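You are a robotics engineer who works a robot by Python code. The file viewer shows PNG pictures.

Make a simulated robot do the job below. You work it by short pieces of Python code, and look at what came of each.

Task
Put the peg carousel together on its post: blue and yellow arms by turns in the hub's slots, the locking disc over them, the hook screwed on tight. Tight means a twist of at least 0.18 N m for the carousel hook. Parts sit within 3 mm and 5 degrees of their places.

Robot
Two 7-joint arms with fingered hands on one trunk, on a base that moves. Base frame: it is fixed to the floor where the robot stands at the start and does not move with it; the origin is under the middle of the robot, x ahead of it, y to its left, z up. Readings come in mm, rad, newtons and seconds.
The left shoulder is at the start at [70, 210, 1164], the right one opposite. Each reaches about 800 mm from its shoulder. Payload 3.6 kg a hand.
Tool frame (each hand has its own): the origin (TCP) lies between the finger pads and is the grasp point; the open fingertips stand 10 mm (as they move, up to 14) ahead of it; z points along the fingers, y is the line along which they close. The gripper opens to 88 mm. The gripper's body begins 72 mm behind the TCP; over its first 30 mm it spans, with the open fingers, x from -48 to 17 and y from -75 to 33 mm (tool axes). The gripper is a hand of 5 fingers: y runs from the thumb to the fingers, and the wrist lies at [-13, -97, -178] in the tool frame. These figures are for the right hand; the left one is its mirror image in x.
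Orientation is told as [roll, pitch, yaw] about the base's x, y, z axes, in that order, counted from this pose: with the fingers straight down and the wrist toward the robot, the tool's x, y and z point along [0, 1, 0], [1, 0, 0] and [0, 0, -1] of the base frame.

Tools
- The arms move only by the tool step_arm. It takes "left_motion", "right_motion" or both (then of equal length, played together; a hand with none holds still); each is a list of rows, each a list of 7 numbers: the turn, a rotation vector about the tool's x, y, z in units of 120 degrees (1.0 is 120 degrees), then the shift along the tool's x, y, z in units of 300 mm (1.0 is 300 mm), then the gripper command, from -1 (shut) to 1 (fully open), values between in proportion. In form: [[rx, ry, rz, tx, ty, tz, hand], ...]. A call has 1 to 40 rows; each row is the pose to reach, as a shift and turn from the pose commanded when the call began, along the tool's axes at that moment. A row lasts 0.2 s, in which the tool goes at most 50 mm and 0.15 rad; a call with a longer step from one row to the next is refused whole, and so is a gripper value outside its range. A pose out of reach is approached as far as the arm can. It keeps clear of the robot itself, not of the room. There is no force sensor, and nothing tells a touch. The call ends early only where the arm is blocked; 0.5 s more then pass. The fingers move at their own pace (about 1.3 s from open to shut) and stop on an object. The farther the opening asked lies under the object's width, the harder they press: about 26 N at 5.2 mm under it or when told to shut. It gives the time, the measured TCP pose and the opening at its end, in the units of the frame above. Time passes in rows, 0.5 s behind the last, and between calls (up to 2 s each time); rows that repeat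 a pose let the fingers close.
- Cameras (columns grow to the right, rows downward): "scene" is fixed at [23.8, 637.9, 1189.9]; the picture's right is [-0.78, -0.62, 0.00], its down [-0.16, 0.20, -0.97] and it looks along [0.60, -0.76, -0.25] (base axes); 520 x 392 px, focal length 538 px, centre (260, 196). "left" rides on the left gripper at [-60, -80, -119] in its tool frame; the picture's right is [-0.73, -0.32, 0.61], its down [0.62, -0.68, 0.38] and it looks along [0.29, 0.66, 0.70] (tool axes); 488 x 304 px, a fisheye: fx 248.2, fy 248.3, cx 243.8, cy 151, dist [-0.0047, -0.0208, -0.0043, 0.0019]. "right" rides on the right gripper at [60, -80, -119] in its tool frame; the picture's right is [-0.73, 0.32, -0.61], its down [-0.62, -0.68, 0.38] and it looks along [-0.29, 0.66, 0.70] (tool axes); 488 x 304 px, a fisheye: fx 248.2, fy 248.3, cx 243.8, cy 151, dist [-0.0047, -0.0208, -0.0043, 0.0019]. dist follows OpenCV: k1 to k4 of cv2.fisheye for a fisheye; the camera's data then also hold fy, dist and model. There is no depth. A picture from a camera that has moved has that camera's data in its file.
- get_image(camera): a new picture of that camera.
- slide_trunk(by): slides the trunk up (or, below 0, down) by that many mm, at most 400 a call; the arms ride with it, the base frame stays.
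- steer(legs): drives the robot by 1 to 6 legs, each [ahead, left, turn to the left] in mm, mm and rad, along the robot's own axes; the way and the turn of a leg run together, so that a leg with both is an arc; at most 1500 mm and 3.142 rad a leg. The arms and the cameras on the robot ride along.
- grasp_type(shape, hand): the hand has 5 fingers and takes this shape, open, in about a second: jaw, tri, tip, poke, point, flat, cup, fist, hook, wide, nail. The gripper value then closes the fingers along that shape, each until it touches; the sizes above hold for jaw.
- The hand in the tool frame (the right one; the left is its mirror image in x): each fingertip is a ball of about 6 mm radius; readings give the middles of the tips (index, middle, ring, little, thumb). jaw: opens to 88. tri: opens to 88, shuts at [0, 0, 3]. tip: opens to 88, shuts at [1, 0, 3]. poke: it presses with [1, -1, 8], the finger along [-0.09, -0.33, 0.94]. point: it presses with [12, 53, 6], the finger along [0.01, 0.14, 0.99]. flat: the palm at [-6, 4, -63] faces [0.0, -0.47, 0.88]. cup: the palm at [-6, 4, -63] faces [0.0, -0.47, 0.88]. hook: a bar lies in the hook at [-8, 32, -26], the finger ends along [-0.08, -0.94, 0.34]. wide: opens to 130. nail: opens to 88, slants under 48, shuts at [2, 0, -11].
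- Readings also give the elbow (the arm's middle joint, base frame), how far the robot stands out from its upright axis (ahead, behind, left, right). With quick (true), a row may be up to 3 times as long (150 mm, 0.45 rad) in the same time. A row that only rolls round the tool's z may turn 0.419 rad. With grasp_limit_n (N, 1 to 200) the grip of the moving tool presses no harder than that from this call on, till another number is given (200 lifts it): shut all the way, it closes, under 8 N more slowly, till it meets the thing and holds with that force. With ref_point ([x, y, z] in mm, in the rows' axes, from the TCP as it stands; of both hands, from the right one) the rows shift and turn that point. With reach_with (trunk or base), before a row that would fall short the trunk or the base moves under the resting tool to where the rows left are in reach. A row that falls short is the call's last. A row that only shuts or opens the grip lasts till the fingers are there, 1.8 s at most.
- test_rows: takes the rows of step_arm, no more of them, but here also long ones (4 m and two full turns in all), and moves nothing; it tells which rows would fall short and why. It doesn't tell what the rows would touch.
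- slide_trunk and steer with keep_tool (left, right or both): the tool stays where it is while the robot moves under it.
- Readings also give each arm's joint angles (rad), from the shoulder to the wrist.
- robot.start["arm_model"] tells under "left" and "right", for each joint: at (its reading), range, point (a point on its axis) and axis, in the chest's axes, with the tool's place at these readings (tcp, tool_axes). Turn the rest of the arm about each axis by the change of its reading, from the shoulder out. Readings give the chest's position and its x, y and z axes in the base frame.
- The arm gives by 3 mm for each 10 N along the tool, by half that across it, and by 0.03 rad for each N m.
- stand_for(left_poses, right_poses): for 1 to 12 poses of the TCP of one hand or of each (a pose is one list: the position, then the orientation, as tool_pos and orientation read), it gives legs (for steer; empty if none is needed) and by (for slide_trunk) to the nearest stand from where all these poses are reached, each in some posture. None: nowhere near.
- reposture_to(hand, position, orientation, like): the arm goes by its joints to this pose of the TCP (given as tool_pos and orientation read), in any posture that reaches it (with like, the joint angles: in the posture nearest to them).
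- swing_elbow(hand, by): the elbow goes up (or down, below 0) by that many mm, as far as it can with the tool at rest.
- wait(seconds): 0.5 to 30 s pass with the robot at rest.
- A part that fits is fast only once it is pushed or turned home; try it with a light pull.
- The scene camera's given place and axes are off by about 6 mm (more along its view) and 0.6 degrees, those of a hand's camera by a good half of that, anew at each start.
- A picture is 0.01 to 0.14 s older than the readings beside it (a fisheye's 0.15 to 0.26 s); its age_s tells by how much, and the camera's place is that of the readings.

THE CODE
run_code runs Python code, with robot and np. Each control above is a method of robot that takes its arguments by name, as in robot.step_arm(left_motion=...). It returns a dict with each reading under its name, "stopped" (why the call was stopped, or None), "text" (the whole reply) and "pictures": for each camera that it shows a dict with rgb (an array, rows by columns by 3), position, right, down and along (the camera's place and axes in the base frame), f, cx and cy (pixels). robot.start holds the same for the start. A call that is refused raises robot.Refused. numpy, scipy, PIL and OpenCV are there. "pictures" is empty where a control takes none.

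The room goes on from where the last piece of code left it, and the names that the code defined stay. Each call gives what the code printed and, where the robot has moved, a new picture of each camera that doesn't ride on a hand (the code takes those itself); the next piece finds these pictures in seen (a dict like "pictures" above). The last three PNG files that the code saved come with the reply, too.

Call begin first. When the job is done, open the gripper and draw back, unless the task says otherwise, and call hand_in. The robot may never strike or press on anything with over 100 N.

Request:
begin()

```text
The code runs in /workdir/runs/start0.
clock: 0.0
left_tool_pos: [541.6, 222.2, 1157.7]
left_orientation: [0.001, 0.0, -0.001]
left_gripper_width: 87.9
left_shape: jaw
left_fingertips: [[-5.3, 49.3, 2.2], [9.3, 49.7, 2.8], [22.7, 50.1, -0.1], [36.2, 47.9, -16.1], [0.6, -50.3, 1.4]]
left_joint angles: [2.046, 0.946, -1.621, 1.829, 1.422, -1.414, 0.897]
left_elbow: [251.0, 440.7, 1256.0]
right_tool_pos: [535.4, -191.9, 1177.9]
right_orientation: [-0.001, 0.002, 0.001]
right_gripper_width: 87.8
right_shape: jaw
right_fingertips: [[6.0, 48.9, 1.8], [-9.0, 49.9, 2.9], [-23.3, 50.1, -0.1], [-35.8, 48.2, -15.6], [0.4, -49.4, 1.8]]
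right_joint angles: [2.154, 0.862, -1.696, 1.822, -1.655, 1.412, -2.173]
right_elbow: [255.7, -425.1, 1284.9]
trunk travel left (down, up): [-700.0, 240.0]
robot x, y, heading: [2.1, 0.2, 0.003]
stands out: [606.0, 267.0, 509.0, 493.0]
chest position: [4.9, 0.0, 1163.4]
chest axes: [[1.0, 0.0, -0.0028], [0.0, 1.0, -0.0001], [0.0028, 0.0001, 1.0]]
at 0 s; pictures: scene
```

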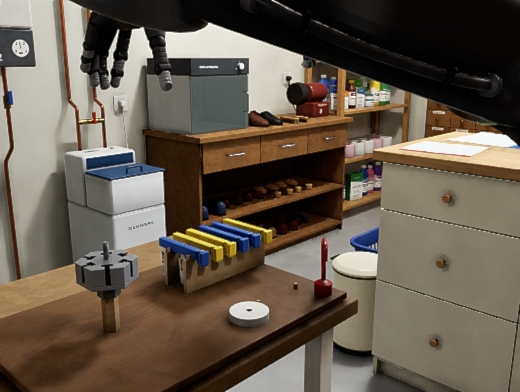

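```python
from PIL import Image
import json
def save(p,name,s=2):
    im=Image.fromarray(p['rgb']); im=im.resize((im.width*s,im.height*s),Image.LANCZOS); im.save(name)
print(robot.start.keys())
print(robot.start['arm_model'])
for c in ['scene','left','right']:
    r=robot.get_image(camera=c)
    p=r['pictures'][c]
    print({k:v for k,v in p.items() if k!='rgb'})
    save(p,c+'.png',3 if c=='scene' else 2)
print(r['text'])
```

```text
dict_keys(['stopped', 'text', 'clock', 'left_tool_pos', 'left_orientation', 'left_gripper_width', 'left_shape', 'left_fingertips', 'left_joint angles', 'left_elbow', 'right_tool_pos', 'right_orientation', 'right_gripper_width', 'right_shape', 'right_fingertips', 'right_joint angles', 'right_elbow', 'trunk travel left (down, up)', 'robot x, y, heading', 'stands out', 'chest position', 'chest axes', 'pictures', 'arm_model'])
{'left': {'at': [2.04535, 0.94667, -1.62159, 1.8298, 1.42262, -1.41302, 0.89762], 'range': [[-1.15192, 2.96706], [-0.40143, 2.56563], [-2.56563, 2.56563], [0.03491, 2.51327], [-2.86234, 2.86234], [-1.41372, 1.41372], [-3.00197, 3.00197]], 'point': [[66.7, 142.2, 0.4], [66.7, 210.2, 0.4], [114.5, 284.8, 25.1], [247.6, 442.1, 92.3], [322.3, 388.6, 125.4], [438.2, 235.7, 174.4], [471.5, 235.7, 130.6]], 'axis': [[0.0, -1.0, -0.0001], [-0.4594, -0.0001, 0.8882], [-0.5191, -0.8114, -0.2686], [0.4223, 0.0297, -0.906], [-0.5854, 0.7721, -0.2475], [-0.6222, -0.6235, -0.4735], [-0.6054, -0.0002, 0.7959]], 'slides': [False, False, False, False, False, False, False], 'tcp': [535.9, 223.2, -3.0], 'tool_axes': [[-0.0001, 1.0, 0.0002], [1.0, 0.0001, 0.0045], [0.0045, 0.0002, -1.0]]}, 'right': {'at': [2.15409, 0.86289, -1.69611, 1.82195, -1.65544, 1.41284, -2.17328], 'range': [[-1.15192, 2.96706], [-0.40143, 2.56563], [-2.56563, 2.56563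], [0.03491, 2.51327], [-2.86234, 2.86234], [-1.41372, 1.41372], [-3.00197, 3.00197]], 'point': [[66.7, -142.5, 0.3], [66.7, -210.4, 0.3], [116.6, -280.3, 33.4], [253.2, -424.7, 119.7], [323.9, -365.7, 152.0], [431.0, -204.5, 194.4], [464.3, -204.5, 150.6]], 'axis': [[0.0, -1.0, -0.0001], [0.5531, 0.0001, -0.8331], [0.5417, -0.7598, 0.3596], [-0.4697, 0.0811, 0.8791], [0.5406, 0.8137, 0.2137], [-0.6558, 0.5667, -0.4988], [0.6055, 0.0001, -0.7959]], 'slides': [False, False, False, False, False, False, False], 'tcp': [528.7, -191.9, 17.0], 'tool_axes': [[0.0, 1.0, 0.0001], [1.0, 0.0, 0.0046], [0.0046, 0.0001, -1.0]]}}
{'position': array([  23.8,  637.9, 1189.9]), 'right': array([-0.7836, -0.6212,  0.    ]), 'down': array([-0.1567,  0.1976, -0.9677]), 'along': array([ 0.6011, -0.7583, -0.2522]), 'f': 538.5, 'cx': 260.0, 'cy': 196.0, 'age_s': 0.02}
{'position': array([ 463. ,  164.2, 1277.6]), 'right': array([-0.3237, -0.7263, -0.6064]), 'down': array([-0.6823,  0.6232, -0.3823]), 'along': array([ 0.6556,  0.29  , -0.6972]), 'f': 248.2, 'cx': 243.8, 'cy': 151.0, 'fy': 248.3, 'dist': array([-0.0047, -0.0208, -0.0043,  0.0019]), 'model': 'fisheye', 'age_s': 0.18}
{'position': array([ 457.3, -130.7, 1297.5]), 'right': array([ 0.3234, -0.7266,  0.6062]), 'down': array([-0.6815, -0.6233, -0.3836]), 'along': array([ 0.6566, -0.289 , -0.6967]), 'f': 248.2, 'cx': 243.8, 'cy': 151.0, 'fy': 248.3, 'dist': array([-0.0047, -0.0208, -0.0043,  0.0019]), 'model': 'fisheye', 'age_s': 0.207}
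taken
at 0 s; pictures: scene.png, left.png, right.png
```

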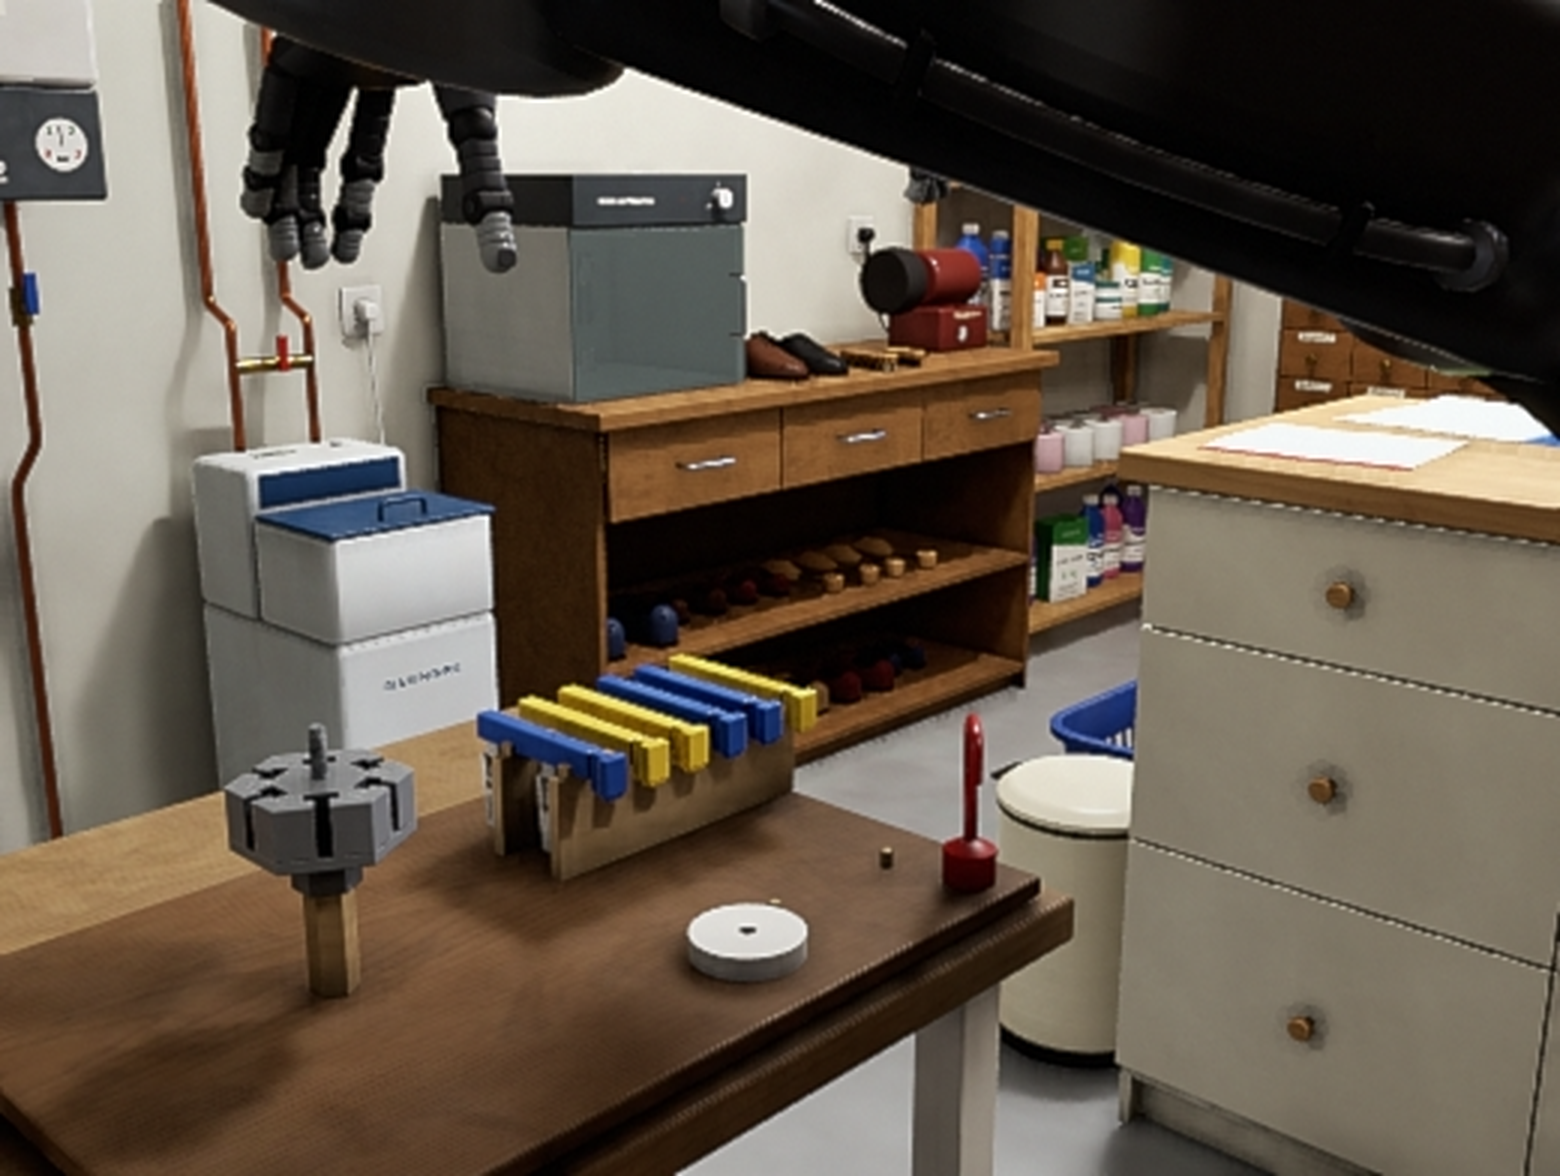

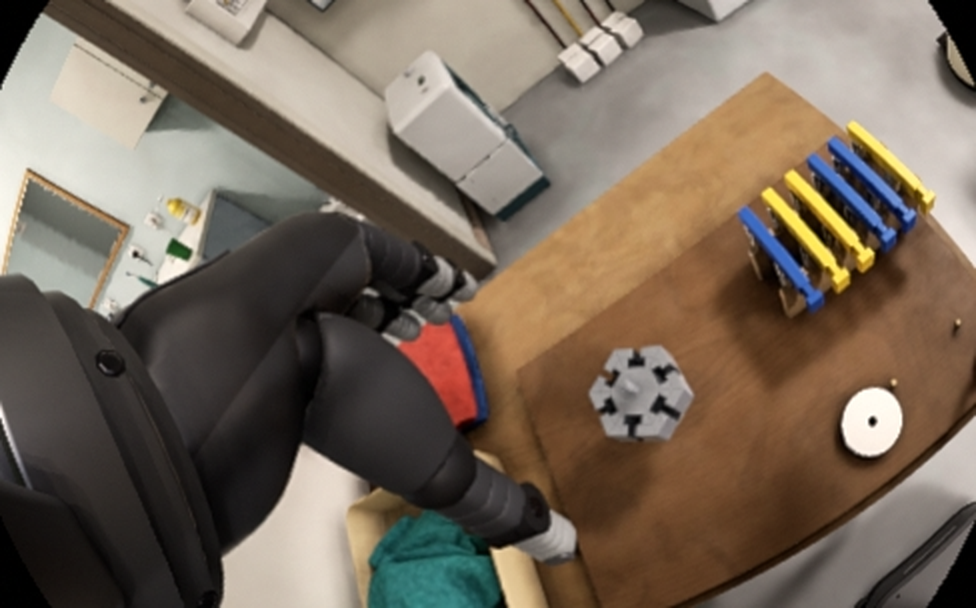

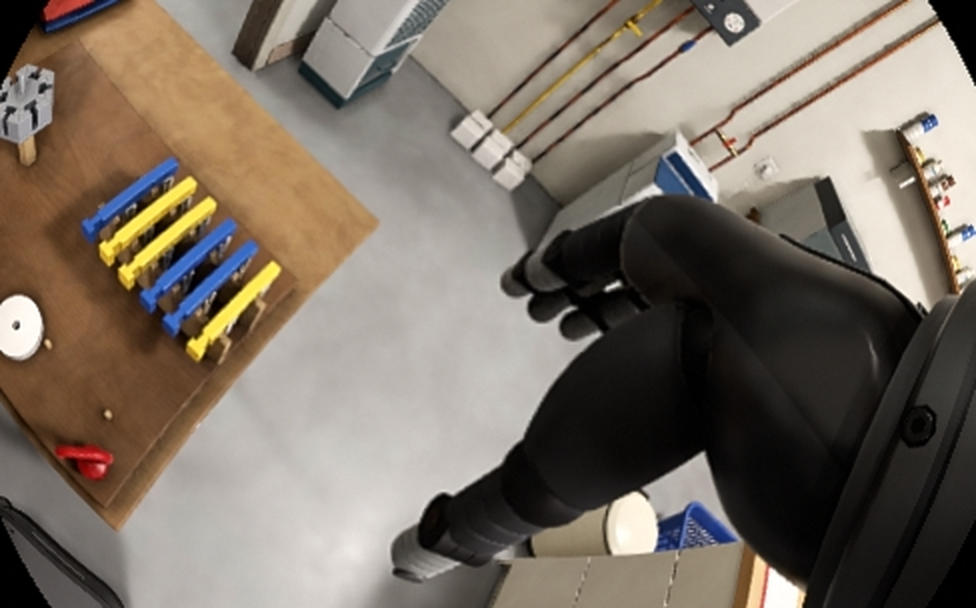

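```python
import cv2, pickle
from scipy.spatial.transform import Rotation as Ro
from scipy.optimize import least_squares
np.set_printoptions(precision=2,suppress=True,linewidth=150)
R0=np.array([[0,1,0],[1,0,0],[0,0,-1.]]).T
def ori2R(o): return Ro.from_euler('xyz',o).as_matrix()@R0
def R2ori(R): return Ro.from_matrix(R@R0.T).as_euler('xyz')
def camM(p):
    M=np.array([p['right'],p['down'],p['along']],float)
    u,s,vt=np.linalg.svd(M); return u@vt
def ray(p,u,v):
    x=(u-p['cx'])/p['f']; y=(v-p['cy'])/p.get('fy',p['f'])
    if p.get('model')=='fisheye':
        td=np.hypot(x,y); t=td; k=p['dist']
        for i in range(20):
            t=td/(1+k[0]*t**2+k[1]*t**4+k[2]*t**6+k[3]*t**8)
        s=np.sin(t)/max(td,1e-9); d=np.array([x*s,y*s,np.cos(t)])
    else:
        d=np.array([x,y,1.]); d/=np.linalg.norm(d)
    return camM(p).T@d
def proj(p,X):
    X=np.atleast_2d(np.array(X,float)); c=(X-p['position'])@camM(p).T
    if p.get('model')=='fisheye':
        r=np.hypot(c[:,0],c[:,1]); t=np.arctan2(r,c[:,2]); k=p['dist']
        td=t*(1+k[0]*t**2+k[1]*t**4+k[2]*t**6+k[3]*t**8); s=td/np.maximum(r,1e-9)
        return np.c_[p['cx']+p['f']*c[:,0]*s,p['cy']+p['fy']*c[:,1]*s]
    return np.c_[p['cx']+p['f']*c[:,0]/c[:,2],p['cy']+p['f']*c[:,1]/c[:,2]]
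def tri(obs):
    A=np.zeros((3,3));b=np.zeros(3)
    for p,u,v in obs:
        d=ray(p,u,v);M=np.eye(3)-np.outer(d,d);A+=M;b+=M@p['position']
    X=np.linalg.solve(A,b)
    return X,[np.round(proj(p,X)[0]-[u,v],1) for p,u,v in obs]
def onz(p,u,v,z):
    d=ray(p,u,v); return p['position']+d*(z-p['position'][2])/d[2]
def pic(c):
    r=robot.get_image(camera=c); return r['pictures'][c]
from PIL import ImageDraw
def crop(p,name,u0,v0,u1,v1,s=6,grid=10,pts=None,gamma=1.0):
    a=p['rgb']
    if gamma!=1: a=(255*(a/255.)**gamma).astype(np.uint8)
    im=Image.fromarray(a).crop((u0,v0,u1,v1)).resize(((u1-u0)*s,(v1-v0)*s),Image.BICUBIC)
    d=ImageDraw.Draw(im)
    if grid:
        for u in range(-(-u0//grid)*grid,u1,grid):
            x=(u-u0+.5)*s; d.line([x,0,x,8],fill=(0,255,0)); d.text((x+2,8),str(u),fill=(0,255,0))
        for v in range(-(-v0//grid)*grid,v1,grid):
            y=(v-v0+.5)*s; d.line([0,y,8,y],fill=(0,255,0)); d.text((10,y-4),str(v),fill=(0,255,0))
    if pts is not None:
        for u,v in pts:
            x=(u-u0+.5)*s;y=(v-v0+.5)*s; d.ellipse([x-2,y-2,x+2,y+2],fill=(255,0,255))
    im.save(name)
S0=pic('scene');L0=pic('left');Rr0=pic('right')
print('disc',tri([(S0,747/3-.5,930/3-.5),(L0,872/2-.5,421/2-.5),(Rr0,16/2-.5,325/2-.5)]))
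print('stud top',tri([(S0,317/3-.5,727/3-.5),(L0,625/2-.5,384/2-.5)]))
print('hook top',tri([(S0,973/3-.5,715/3-.5),(Rr0,60/2-.5,452/2-.5)]))
print('pin',tri([(S0,886/3-.5,850/3-.5),(L0,958/2-.5,322/2-.5),(Rr0,108/2-.5,413/2-.5)]))
print('blue1 head',tri([(S0,610/3-.5,757/3-.5),(L0,815/2-.5,295/2-.5),(Rr0,89/2-.5,223/2-.5)]))
print('blue1 end',tri([(S0,487/3-.5,712/3-.5),(L0,745/2-.5,211/2-.5),(Rr0,174/2-.5,160/2-.5)]))
print('y6 head',tri([(S0,803/3-.5,690/3-.5),(L0,928/2-.5,193/2-.5),(Rr0,194/2-.5,346/2-.5)]))
print('y6 end',tri([(S0,678/3-.5,656/3-.5),(L0,853/2-.5,124/2-.5),(Rr0,274/2-.5,264/2-.5)]))
crop(S0,'a.png',60,200,290,345,s=7)
crop(S0,'b.png',210,225,370,340,s=7)
```

```text
disc (array([493.53,  82.5 , 828.47]), [array([-4.1, -0.7]), array([1.8, 1.1]), array([0.3, 1.3])])
stud top (array([619.2 , 228.82, 946.88]), [array([-2. , -0.8]), array([1.9, 0.4])])
hook top (array([441.95, -47.08, 915.09]), [array([-1.1, -0.1]), array([-0.1,  1.2])])
pin (array([499.87, -45.43, 823.92]), [array([-4., -0.]), array([1.7, 0.5]), array([0.2, 1.5])])
blue1 head (array([599.33,  67.48, 891.34]), [array([-3.8, -1.6]), array([1.3, 0.4]), array([-0.3,  2.5])])
blue1 end (array([705.87,  58.63, 891.61]), [array([-3.6, -1.6]), array([ 1. , -0.7]), array([-1.2,  2.6])])
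y6 head (array([586.97, -81.97, 891.07]), [array([-3.9, -0.6]), array([2.4, 1.3]), array([0.6, 1.2])])
y6 end (array([694.17, -90.06, 891.16]), [array([-3.7, -1.2]), array([ 1.2, -0.3]), array([-0.7,  2.8])])
at 0 s; pictures: a.png, b.png
```

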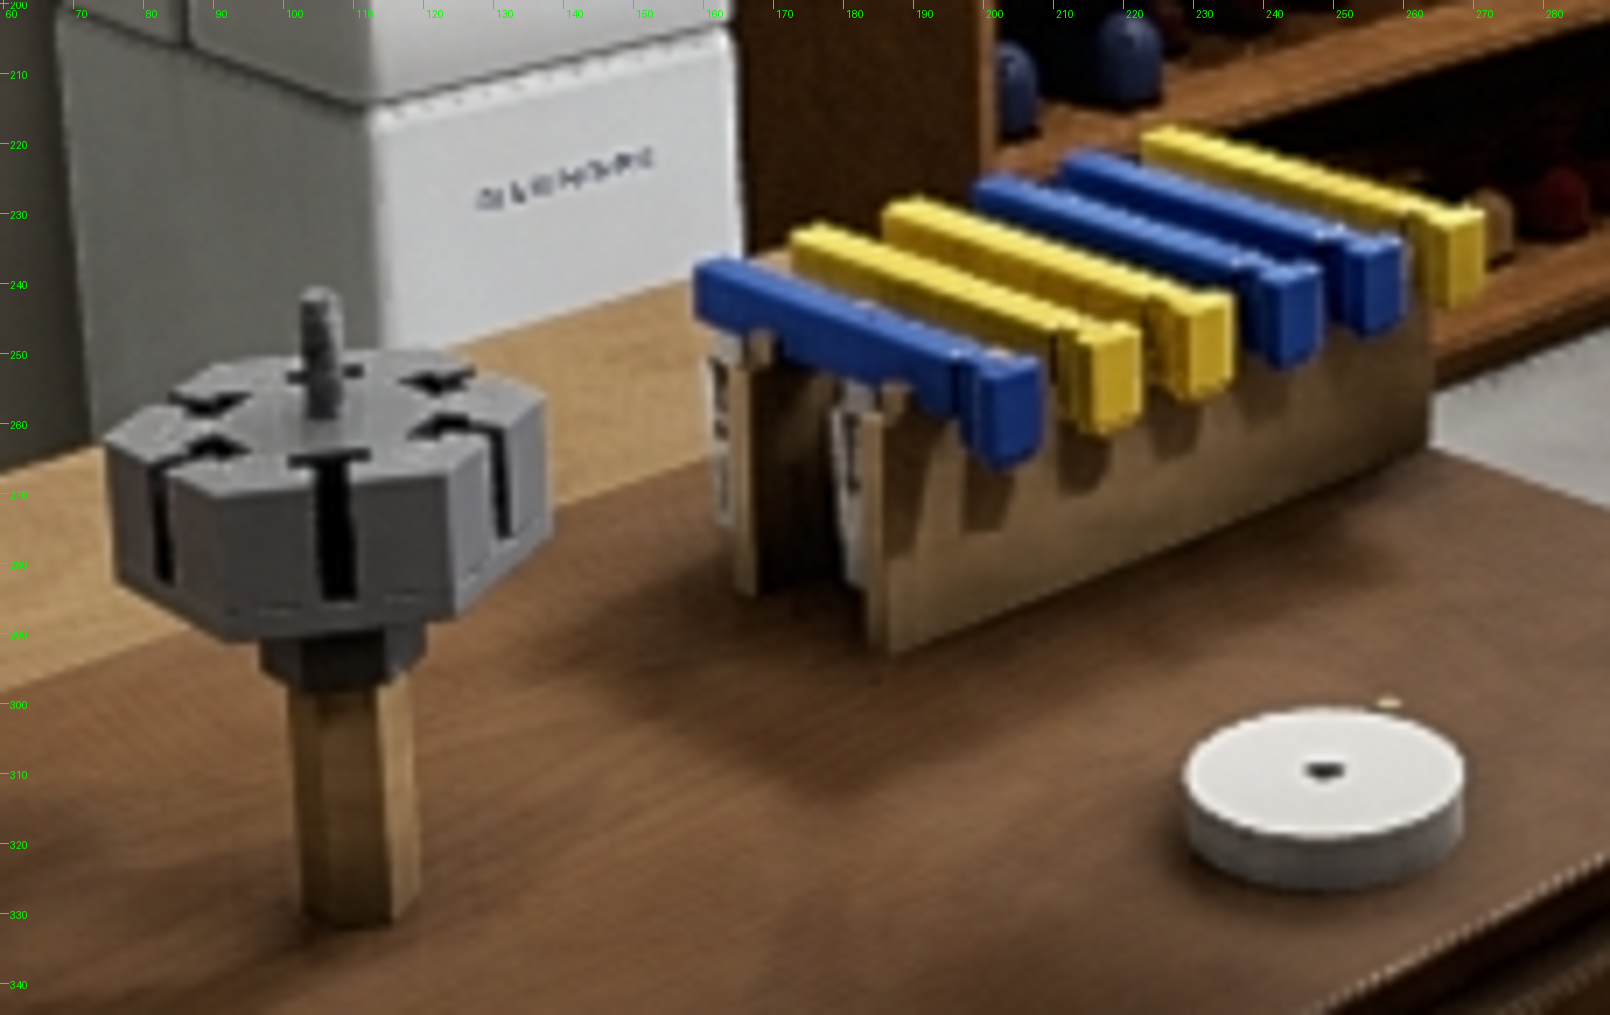

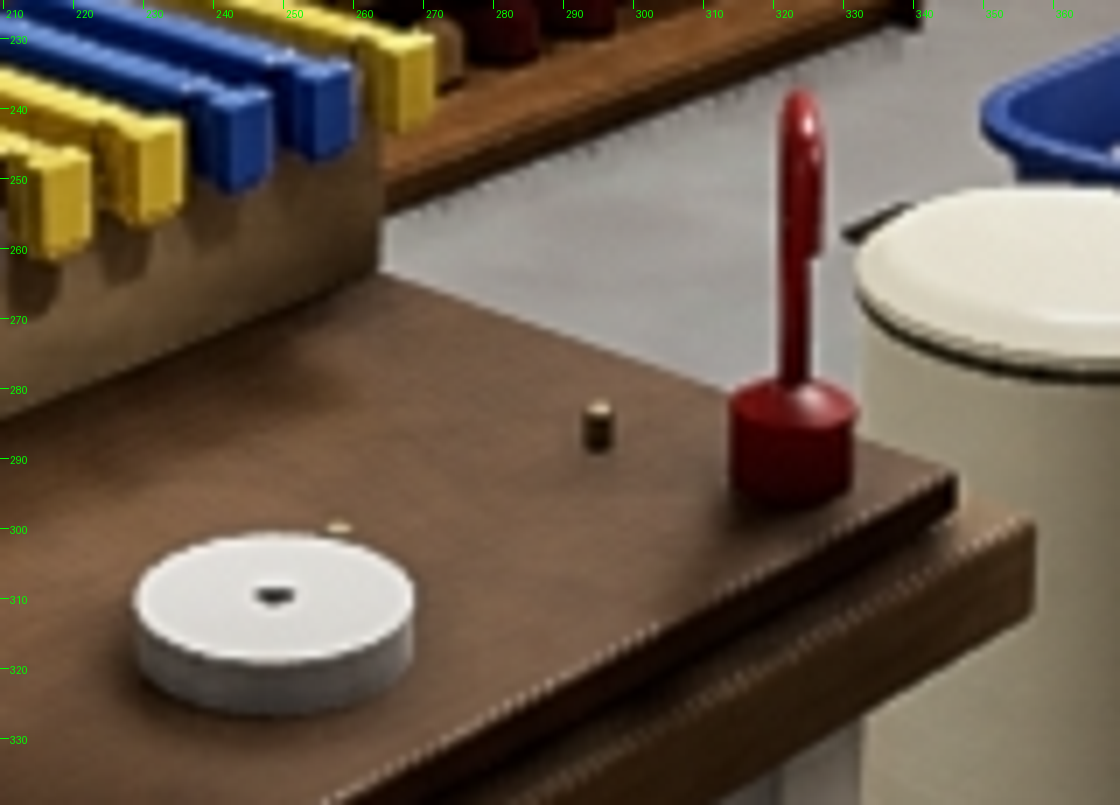

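```python
AM=robot.start['arm_model']
def rotm(a,t):
    a=np.array(a,float);a/=np.linalg.norm(a);K=np.array([[0,-a[2],a[1]],[a[2],0,-a[0]],[-a[1],a[0],0]])
    return np.eye(3)+np.sin(t)*K+(1-np.cos(t))*K@K
def fk(h,q,full=False):
    m=AM[h];R=np.eye(3);t=np.zeros(3);pts=[];axs=[]
    for i in range(7):
        p=np.array(m['point'][i]);a=np.array(m['axis'][i])
        pts.append(R@p+t);axs.append(R@a)
        Ri=rotm(a,q[i]-m['at'][i]); t=t+R@(p-Ri@p); R=R@Ri
    P=R@np.array(m['tcp'])+t; Rt=R@np.array(m['tool_axes']).T
    if full: return P,Rt,np.array(pts),np.array(axs)
    return P,Rt
def ik(h,P,R,q0,it=60):
    rg=np.array(AM[h]['range']);q=np.clip(np.array(q0,float),rg[:,0],rg[:,1])
    for k in range(it):
        p,Rt,pts,axs=fk(h,q,True)
        e=np.r_[(P-p)/300,Ro.from_matrix(R@Rt.T).as_rotvec()]
        if np.linalg.norm(e)<2e-3: return q,True
        J=np.vstack([np.cross(axs,p-pts).T/300,axs.T])
        free=np.ones(7,bool)
        for _ in range(3):
            Jf=J*free; dq=Jf.T@np.linalg.solve(Jf@Jf.T+1e-3*np.eye(6),e)
            bad=((q<=rg[:,0]+1e-6)&(dq<0))|((q>=rg[:,1]-1e-6)&(dq>0))
            if not bad.any():break
            free&=~bad
        dq*=min(1,0.4/max(np.abs(dq).max(),1e-9)); q=np.clip(q+dq,rg[:,0],rg[:,1])
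    return q,False
def yawrange(h,P,chest):
    out=[]
    for sg in (1,-1):
        q=np.array(AM[h]['at']);last=None
        y0=-30 if h=='left' else 30
        for y in range(y0,y0+sg*250,sg*10):
            q2,ok=ik(h,np.array(P)-chest,ori2R([0,0,np.radians(y)]),q)
            if not ok:break
            q=q2;last=y
        out.append(last)
    return out[::-1]
import time;t0=time.time()
for bx,by in [(0,0),(0,100),(80,100)]:
  for cz in (1163,1280,1400):
    ch=np.array([bx+5,by,cz])
    print((bx,by,cz),'L hub',yawrange('left',[619,260,930],ch),'L rack',yawrange('left',[645,0,885],ch),'R hub',yawrange('right',[619,190,930],ch),'R rack',yawrange('right',[645,-80,885],ch))
print(time.time()-t0)
crop(L0,'a.png',280,160,360,235,s=12)
crop(L0,'b.png',360,50,480,170,s=9)
crop(Rr0,'c.png',20,70,160,190,s=9)
```

```text
(0, 0, 1163) L hub [-90, 90] L rack [-80, 60] R hub [10, 40] R rack [-70, 30]
(0, 0, 1280) L hub [-80, 100] L rack [-60, 40] R hub [None, None] R rack [-60, 30]
(0, 0, 1400) L hub [-50, 80] L rack [None, None] R hub [None, None] R rack [None, None]
(0, 100, 1163) L hub [-100, 80] L rack [-70, 20] R hub [-40, 50] R rack [-80, 30]
(0, 100, 1280) L hub [-90, 90] L rack [-40, -10] R hub [-30, 40] R rack [None, None]
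(0, 100, 1400) L hub [-60, 70] L rack [None, None] R hub [None, None] R rack [None, None]
(80, 100, 1163) L hub [-130, 90] L rack [-110, 40] R hub [-50, 60] R rack [-100, 40]
(80, 100, 1280) L hub [-140, 110] L rack [-90, 40] R hub [-50, 60] R rack [-110, 40]
(80, 100, 1400) L hub [-110, 110] L rack [-50, 0] R hub [-30, 50] R rack [-90, 70]
6.979766607284546
at 0 s; pictures: a.png, b.png, c.png
```

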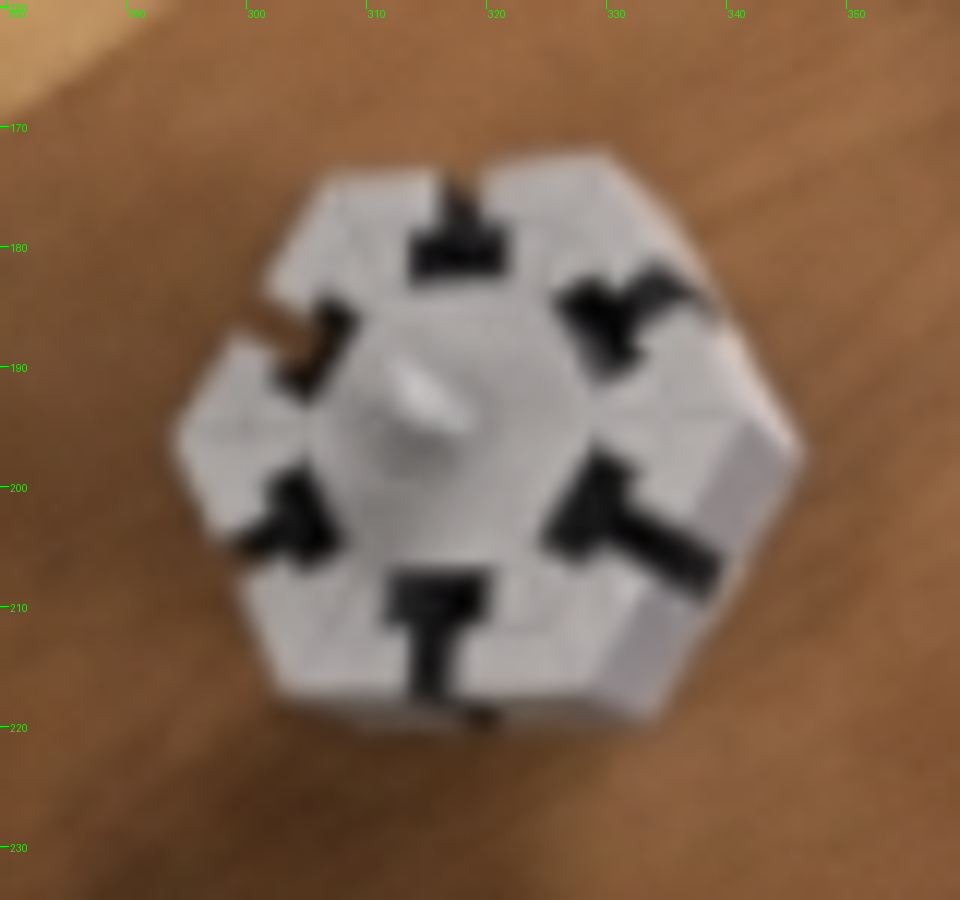

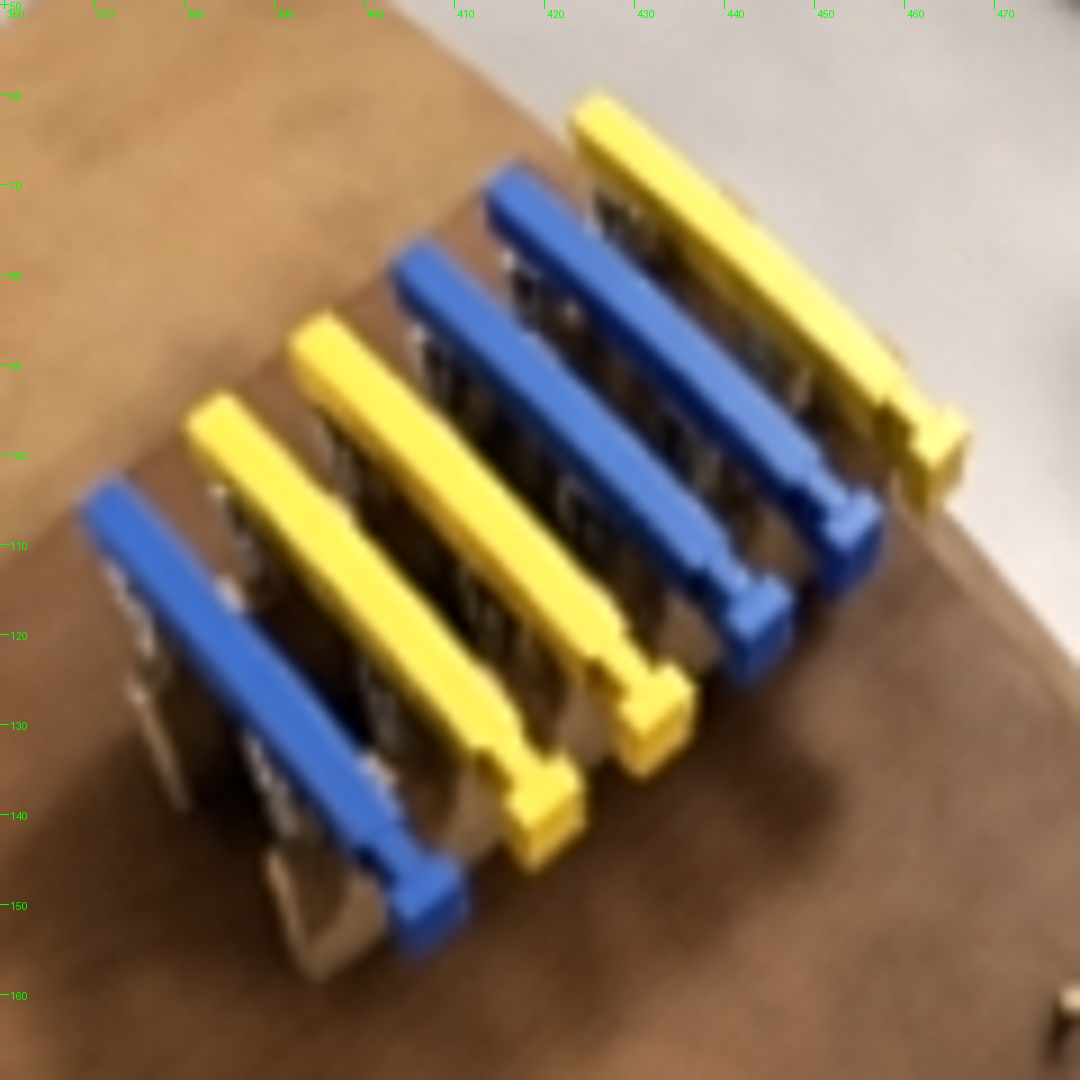

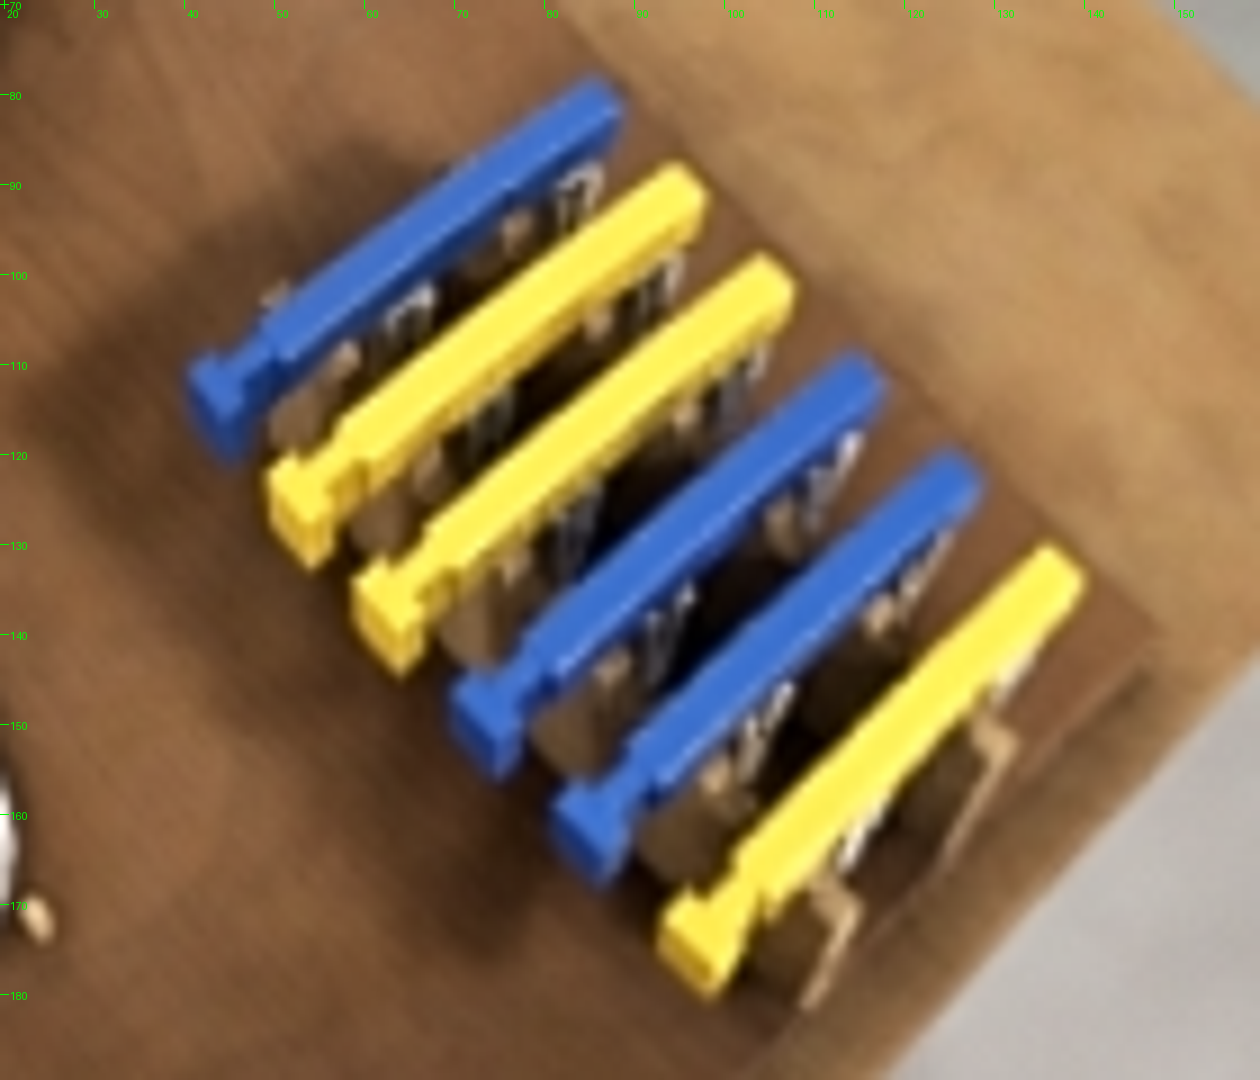

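```python
Z={}
for h in ('left','right'):
    P,Rt,pts,axs=fk(h,np.zeros(7),True); Z[h]=(P,Rt,pts,axs/np.linalg.norm(axs,axis=1)[:,None])
    print(h,P,'\n',Rt,'\n',np.c_[pts,axs])
def ang(a,u,v):
    u=u-(u@a)[...,None]*a; v=v-(v@a)[...,None]*a
    return np.arctan2(np.cross(u,v)@a,(u*v).sum(-1))
def dec3(Rs,a1,a2,a3):
    # Rs=R(a1,t1)R(a2,t2)R(a3,t3), a2 perp to a1 and a3
    v=Rs@a3; off=ang(a2,a1,a3); c=np.arccos(np.clip(v@a1,-1,1)); out=[]
    for sg in (1,-1):
        t2=sg*c-off
        R2=Ro.from_rotvec(t2[:,None]*a2).as_matrix(); t1=ang(a1,R2@a3,v)
        R1=Ro.from_rotvec(t1[:,None]*a1).as_matrix()
        R3=(R1@R2).transpose(0,2,1)@Rs; t3=ang(a3,np.broadcast_to(a2,v.shape),R3@a2)
        out.append((np.c_[t1,t2,t3]+np.pi)%(2*np.pi)-np.pi)
    return out
def aik(h,P,R,n=72):
    P0,Rt0,pts,ax=Z[h]; S=pts[1];W0=pts[5];E=pts[3]; rg=np.array(AM[h]['range'])
    Rall=R@Rt0.T; W=P+Rall@(W0-P0); d=np.linalg.norm(W-S)
    qs=np.linspace(rg[3,0],rg[3,1],200); Ws=Ro.from_rotvec(qs[:,None]*ax[3]).apply(W0-E)+E; ds=np.linalg.norm(Ws-S,axis=1)
    i0=ds.argmax()
    if d>ds[i0] or d<ds[-1]: return np.zeros((0,7)),np.zeros(0),np.zeros((0,3))
    q4=np.interp(-d,-ds[i0:],qs[i0:]); R4=rotm(ax[3],q4); w=R4@(W0-E)+E-S; w/=np.linalg.norm(w); u=(W-S)/d
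    c=np.cross(w,u); Ra=rotm(c,np.arctan2(np.linalg.norm(c),w@u))
    psi=np.linspace(0,2*np.pi,n,endpoint=False); Rs=Ro.from_rotvec(psi[:,None]*u).as_matrix()@Ra
    Rw=(Rs@R4).transpose(0,2,1)@Rall; el=Rs@(E-S)+S; Q=[];EL=[]
    for a in dec3(Rs,*ax[:3]):
        for b in dec3(Rw,*ax[4:]):
            Q.append(np.c_[a,np.full(n,q4),b]);EL.append(el)
    Q=np.vstack(Q);EL=np.vstack(EL); m=np.minimum(Q-rg[:,0],rg[:,1]-Q).min(1)
    sgn=1 if h=='left' else -1
    ok=(m>0)&(EL[:,1]*sgn>150)
    return Q[ok],m[ok],EL[ok]
Q,m,EL=aik('left',np.array([530,222,-100.]),ori2R([0,0,0.3]));print(len(Q),fk('left',Q[m.argmax()]))
def ymap(h,P,ch,hd=0):
    s=''
    Rb=rotm([0,0,1],np.radians(hd))
    for y in range(-180,180,10):
        Q,m,EL=aik(h,Rb.T@(np.array(P)-ch),Rb.T@ori2R([0,0,np.radians(y)]))
        s+=('|' if y%90==0 else '')+('.' if len(m)==0 else str(min(9,int(m.max()*20))))
    return s
for bx,by in [(0,100),(100,100),(160,100)]:
  for cz in (1100,1200,1300,1400):
    ch=np.array([bx+5,by,cz]);print((bx,by,cz))
    print('  Lhub',ymap('left',[619,260,930],ch),' Lrack',ymap('left',[645,0,885],ch));print('  Rhub',ymap('right',[619,190,930],ch),' Rrack',ymap('right',[645,-80,885],ch))
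print(tri([(S0,1072/3-.5,900/3-.5),(Rr0,120/2-.5,528/2-.5)]))
```

```text
left [  39.27  197.58 -798.01] 
 [[ 0.   0.8 -0.6]
 [ 1.  -0.  -0. ]
 [-0.  -0.6 -0.8]] 
 [[  66.7   142.2     0.4     0.     -1.     -0.  ]
 [  66.69  210.2     0.41    1.     -0.      0.  ]
 [  66.92  210.15  -91.57   -0.     -0.      1.  ]
 [  96.6   210.15 -306.26    0.     -1.      0.  ]
 [  67.75  210.18 -399.57   -0.      0.      1.  ]
 [  68.31  210.15 -597.59    0.     -1.      0.  ]
 [  68.47  210.12 -652.61   -0.      0.      1.  ]]
right [  39.22 -197.57 -798.17] 
 [[ 0.   0.8 -0.6]
 [ 1.  -0.   0. ]
 [ 0.  -0.6 -0.8]] 
 [[  66.7  -142.5     0.3     0.     -1.     -0.  ]
 [  66.71 -210.4     0.29   -1.      0.     -0.  ]
 [  66.95 -210.35  -91.75    0.      0.     -1.  ]
 [  96.63 -210.31 -306.41   -0.     -1.     -0.  ]
 [  67.75 -210.27 -399.62    0.      0.     -1.  ]
 [  68.27 -210.2  -597.75   -0.     -1.     -0.  ]
 [  68.44 -210.19 -652.77    0.      0.     -1.  ]]
30 (array([529.99, 222.02, -99.91]), array([[-0.3 ,  0.96,  0.  ],
       [ 0.96,  0.3 , -0.  ],
       [-0.  ,  0.  , -1.  ]]))
(0, 100, 1100)
  Lhub |........1|479999999|98654321.|.........  Lrack |.........|...778876|.........|.........
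  Rhub |.........|........2|679999997|.........  Rrack |.........|.01234679|999999996|2........
(0, 100, 1200)
  Lhub |........2|699999999|987654310|.........  Lrack |.........|....6666.|.........|.........
  Rhub |.........|........3|688999987|.........  Rrack |.........|.13456789|999999997|.........
(0, 100, 1300)
  Lhub |.........|699999999|998765431|0........  Lrack |.........|.........|.........|.........
  Rhub |.........|.........|.678877..|.........  Rrack |.........|..4568999|9999999..|.........
(0, 100, 1400)
  Lhub |.........|...999999|99998764.|.........  Lrack |.........|.........|.........|.........
  Rhub |.........|.........|.........|.........  Rrack |.........|......999|9994.....|.........
(100, 100, 1100)
  Lhub |.....0246|899999998|754332110|0........  Lrack |......279|999999998|64.......|.........
  Rhub |.........|.......15|789999999|99851....  Rrack |.........|001223456|899999999|8642.....
(100, 100, 1200)
  Lhub |....13469|999999999|765332211|00.......  Lrack |.......68|999999997|63.......|.........
  Rhub |.........|.......04|689999999|99973....  Rrack |........0|112233467|999999999|98631....
(100, 100, 1300)
  Lhub |...024689|999999999|865432221|1000.....  Lrack |.........|789999997|62.......|.........
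  Rhub |.........|.......03|679999999|9985.....  Rrack |.......01|123345679|999999999|98630....
(100, 100, 1400)
  Lhub |.....2589|999999999|987544332|211......  Lrack |.........|....666..|.........|.........
  Rhub |.........|........4|689999999|7........  Rrack |........2|344567899|999999999|8........
(160, 100, 1100)
  Lhub |...013467|999876544|344332211|00.......  Lrack |....25899|999999997|62.......|.........
  Rhub |.........|........4|689999999|9998640..  Rrack |........0|011123344|566789999|976431...
(160, 100, 1200)
  Lhub |001245789|999987655|443221211|00000....  Lrack |....16899|999999986|52.......|.........
  Rhub |.........|........2|578999999|9999852..  Rrack |.......01|011122345|788999999|99864321.
(160, 100, 1300)
  Lhub |113456899|999999988|643211111|111100001  Lrack |......689|999999987|52.......|.........
  Rhub |.........|........2|468999999|999975...  Rrack |0..000001|212222356|999999999|999754210
(160, 100, 1400)
  Lhub |123457999|999999999|865432212|211110001  Lrack |.........|789999987|6........|.........
  Rhub |.........|........2|579999999|9997.....  Rrack |.....0122|233335679|999999999|999640...
(array([ 415.97, -109.85,  794.64]), [array([-3. , -0.1]), array([-0. ,  2.6])])
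at 0 s; pictures: none, as the robot has not moved
```

```python
for z in (100,200,300,400):
    print(z,onz(L0,870/2,600/2,z),onz(L0,965/2,512/2,z),onz(Rr0,5/2,500/2,z),onz(Rr0,115/2,600/2,z))
print('table edge',onz(L0,690/2,600/2,795),onz(L0,900/2,480/2,795),onz(Rr0,120/2,528/2,795),onz(Rr0,378/2,222/2,795))
print('board',onz(Rr0,108/2,505/2,815),onz(Rr0,298/2,280/2,815),onz(L0,519/2,368/2,815))
# table leg in the scene picture
for u in (915,965,998):
    d=ray(S0,u/3,1100/3); 
    for x in (430,450,470): print(u,S0['position']+d*(x-S0['position'][0])/d[0])
for bx,by in [(100,100),(100,140),(130,120)]:
  for cz in (1200,1260):
    ch=np.array([bx+5,by,cz]);print((bx,by,cz))
    print('  Ldisc',ymap('left',[493,82,825],ch),' Rdisc',ymap('right',[493,82,825],ch));print('  Rhook',ymap('right',[442,-47,835],ch),' Lhook',ymap('left',[442,-47,835],ch))
    print('  Lscrw',ymap('left',[619,229,955],ch),' Rscrw',ymap('right',[619,229,955],ch))
    print('  Lrack',ymap('left',[645,65,885],ch),ymap('left',[645,5,885],ch),ymap('left',[645,-25,885],ch))
    print('  Rrack',ymap('right',[645,5,885],ch),ymap('right',[645,-85,885],ch))
    print('  R208',ymap('right',[619-70,229-37,920],ch),'L208',ymap('left',[619-70,229-37,920],ch))
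```

```text
100 [199.86 158.23 100.  ] [ 208.36 -126.15  100.  ] [212.71 190.47 100.  ] [ 207.57 -143.46  100.  ]
200 [222.2  158.74 200.  ] [ 229.99 -101.49  200.  ] [233.13 163.65 200.  ] [ 228.43 -142.4   200.  ]
300 [244.55 159.24 300.  ] [251.61 -76.84 300.  ] [253.56 136.83 300.  ] [ 249.28 -141.33  300.  ]
400 [266.89 159.75 400.  ] [273.23 -52.18 400.  ] [273.98 110.01 400.  ] [ 270.14 -140.26  400.  ]
table edge [457.37 309.02 795.  ] [434.68  85.62 795.  ] [ 420.23 -108.78  795.  ] [ 911.1  -144.63  795.  ]
board [432.35 -89.76 815.  ] [ 749.18 -113.7   815.  ] [782.51 356.49 815.  ]
915 [430.    13.04 722.77]
915 [450.   -17.72 699.78]
915 [470.   -48.49 676.78]
965 [430.   -36.69 698.24]
965 [450.   -69.91 674.03]
965 [ 470.   -103.12  649.82]
998 [430.   -72.48 680.58]
998 [ 450.   -107.46  655.5 ]
998 [ 470.   -142.44  630.43]
(100, 100, 1200)
  Ldisc |356899999|999999754|330......|.......02  Rdisc |4321.....|.....0122|245778999|999999765
  Rhook |433322211|1100....0|011223456|789998765  Lhook |...678999|9999863..|.........|.........
  Lscrw |....13579|999999998|764433211|0........  Rscrw |.........|.........|367999999|9974.....
  Lrack |.....2589|999999998|7653.....|......... |.......69|999999997|63.......|......... |........7|899999986|4........|.........
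  Rrack |.........|012223456|899999999|997520... |........0|111233467|999999999|98631....
  R208 |.........|........2|567999999|9999863.. L208 |013457999|999876655|543332222|1000....0
(100, 100, 1260)
  Ldisc |346899999|999999754|221......|........1  Rdisc |4321.....|......112|346899999|999999765
  Rhook |444332221|1000.0245|445566789|999999875  Lhook |...378999|99998641.|.........|.........
  Lscrw |...024589|999999999|765433221|10.......  Rscrw |.........|.........|367999999|987......
  Lrack |......489|999999999|86530....|......... |........7|999999998|64.......|......... |.........|689999886|3........|.........
  Rrack |.........|012234457|899999999|99852.... |.......01|122234578|999999999|98631....
  R208 |.........|........1|467999999|9999863.. L208 |123468999|999998876|443222221|111000000
(100, 140, 1200)
  Ldisc |146899999|999999654|30.......|.........  Rdisc |432221100|000211111|235667899|999999765
  Rhook |432212111|100....00|111233457|899987654  Lhook |.....6788|9998740..|.........|.........
  Lscrw |....13589|999999998|754333211|0........  Rscrw |.........|.......05|689999999|99963....
  Lrack |......479|999999999|762......|......... |........6|789999876|2........|......... |.........|.6777766.|.........|.........
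  Rrack |.........|012223456|899999999|997420... |........0|111234568|999999999|96420....
  R208 |.........|.......25|667999999|999987420 L208 |023467999|999987666|543333210|0.......0
(100, 140, 1260)
  Ldisc |.36799999|999999754|31.......|.........  Rdisc |432212111|111111113|446999999|999999865
  Rhook |533322210|000..1344|445567899|999998765  Lhook |......678|8998762..|.........|.........
  Lscrw |...024789|999999998|764433221|00.......  Rscrw |.........|.......04|689999999|99972....
  Lrack |.......68|999999998|762......|......... |.........|678888876|.........|......... |.........|..66666..|.........|.........
  Rrack |........0|022334467|999999999|99742.... |......001|122345679|999999999|97520....
  R208 |.........|.......24|567999999|99999752. L208 |123568999|999999886|543322221|.......00
(130, 120, 1200)
  Ldisc |467899999|999987543|10.......|.......02  Rdisc |5432221..|....00111|124556678|999999876
  Rhook |433322121|100....0.|..0012234|567898765  Lhook |...478999|999864...|.........|.........
  Lscrw |..0134689|999999877|654333221|00.......  Rscrw |.........|........1|578999999|999850...
  Lrack |....15899|999999998|6541.....|......... |......589|999999987|51.......|......... |.......67|899999875|0........|.........
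  Rrack |........0|011223345|799999999|9986421.. |.......00|112123456|899999999|9864210..
  R208 |.........|........2|567899999|999998641 L208 |234578999|997654444|433332322|211100111
(130, 120, 1260)
  Ldisc |467899999|999998643|10.......|........2  Rdisc |54332100.|....00013|445789999|999999876
  Rhook |544332211|00...2333|333445678|999999876  Lhook |....67899|9998751..|.........|.........
  Lscrw |.01246799|999999998|654332221|100......  Rscrw |.........|........1|568999999|99985....
  Lrack |.....4799|999999998|7640.....|......... |.......68|999999987|40.......|......... |........6|789998875|.........|.........
  Rrack |.......00|112233456|799999999|9997521.. |......001|112223457|999999999|9975310..
  R208 |.........|........1|456799999|999998640 L208 |345679999|999876665|422222222|211111112
at 0 s; pictures: none, as the robot has not moved
```

```python
ST={}
def upd(r):
    ST.update({k:v for k,v in r.items() if k!='pictures'})
    if r.get('stopped'): print('STOPPED:',r['stopped'])
    return r
def pose(h): return np.array(ST[h+'_tool_pos'],float),ori2R(ST[h+'_orientation'])
def show(h):
    print(h,np.array(ST[h+'_tool_pos']),np.degrees(ST[h+'_orientation']),'w',ST[h+'_gripper_width'],'q',np.array(ST[h+'_joint angles']),'el',np.array(ST[h+'_elbow']),'chest',ST['chest position'])
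r=upd(robot.steer(legs=[[120,110,0]]))
print(r['text'])
r=upd(robot.slide_trunk(by=60))
print(r['text'])
```

```text
clock: 1.9
left_tool_pos: [661.6, 334.2, 1157.1]
left_orientation: [-0.001, 0.002, 0.001]
left_gripper_width: 87.9
left_shape: jaw
left_fingertips: [[-5.3, 49.3, 2.2], [9.3, 49.7, 2.8], [22.7, 50.1, -0.1], [36.2, 47.9, -16.1], [0.6, -50.3, 1.4]]
left_joint angles: [2.046, 0.946, -1.621, 1.827, 1.424, -1.414, 0.895]
left_elbow: [366.6, 553.5, 1254.2]
right_tool_pos: [654.0, -82.0, 1176.4]
right_orientation: [-0.003, 0.004, 0.003]
right_gripper_width: 87.8
right_shape: jaw
right_fingertips: [[6.0, 48.9, 1.8], [-9.0, 49.9, 2.9], [-23.3, 50.1, -0.1], [-35.8, 48.2, -15.6], [0.4, -49.4, 1.8]]
right_joint angles: [2.154, 0.86, -1.696, 1.819, -1.655, 1.414, -2.175]
right_elbow: [374.9, -315.8, 1281.7]
trunk travel left (down, up): [-700.0, 240.0]
robot x, y, heading: [117.1, 109.7, 0.002]
stands out: [608.0, 267.0, 510.0, 491.0]
chest position: [121.4, 109.5, 1163.5]
chest axes: [[1.0, 0.0015, -0.004], [-0.0015, 1.0, -0.001], [0.004, 0.001, 1.0]]
clock: 3.3
left_tool_pos: [660.4, 333.8, 1219.4]
left_orientation: [0.001, 0.0, 0.001]
left_gripper_width: 87.9
left_shape: jaw
left_fingertips: [[-5.3, 49.3, 2.2], [9.3, 49.7, 2.8], [22.7, 50.1, -0.1], [36.2, 47.9, -16.1], [0.6, -50.3, 1.4]]
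left_joint angles: [2.042, 0.948, -1.616, 1.826, 1.422, -1.415, 0.894]
left_elbow: [368.8, 553.4, 1316.0]
right_tool_pos: [653.3, -82.6, 1238.2]
right_orientation: [-0.001, 0.002, 0.003]
right_gripper_width: 87.8
right_shape: jaw
right_fingertips: [[6.0, 48.9, 1.8], [-9.0, 49.9, 2.9], [-23.3, 50.1, -0.1], [-35.8, 48.2, -15.6], [0.4, -49.4, 1.8]]
right_joint angles: [2.154, 0.86, -1.695, 1.817, -1.653, 1.415, -2.175]
right_elbow: [373.8, -313.5, 1342.8]
trunk travel left (down, up): [-760.0, 180.0]
robot x, y, heading: [117.1, 109.7, 0.002]
stands out: [607.0, 267.0, 509.0, 492.0]
chest position: [121.5, 107.9, 1223.3]
chest axes: [[1.0, 0.0013, -0.003], [-0.0013, 1.0, -0.0001], [0.003, 0.0001, 1.0]]
at 3 s; pictures: scene
```

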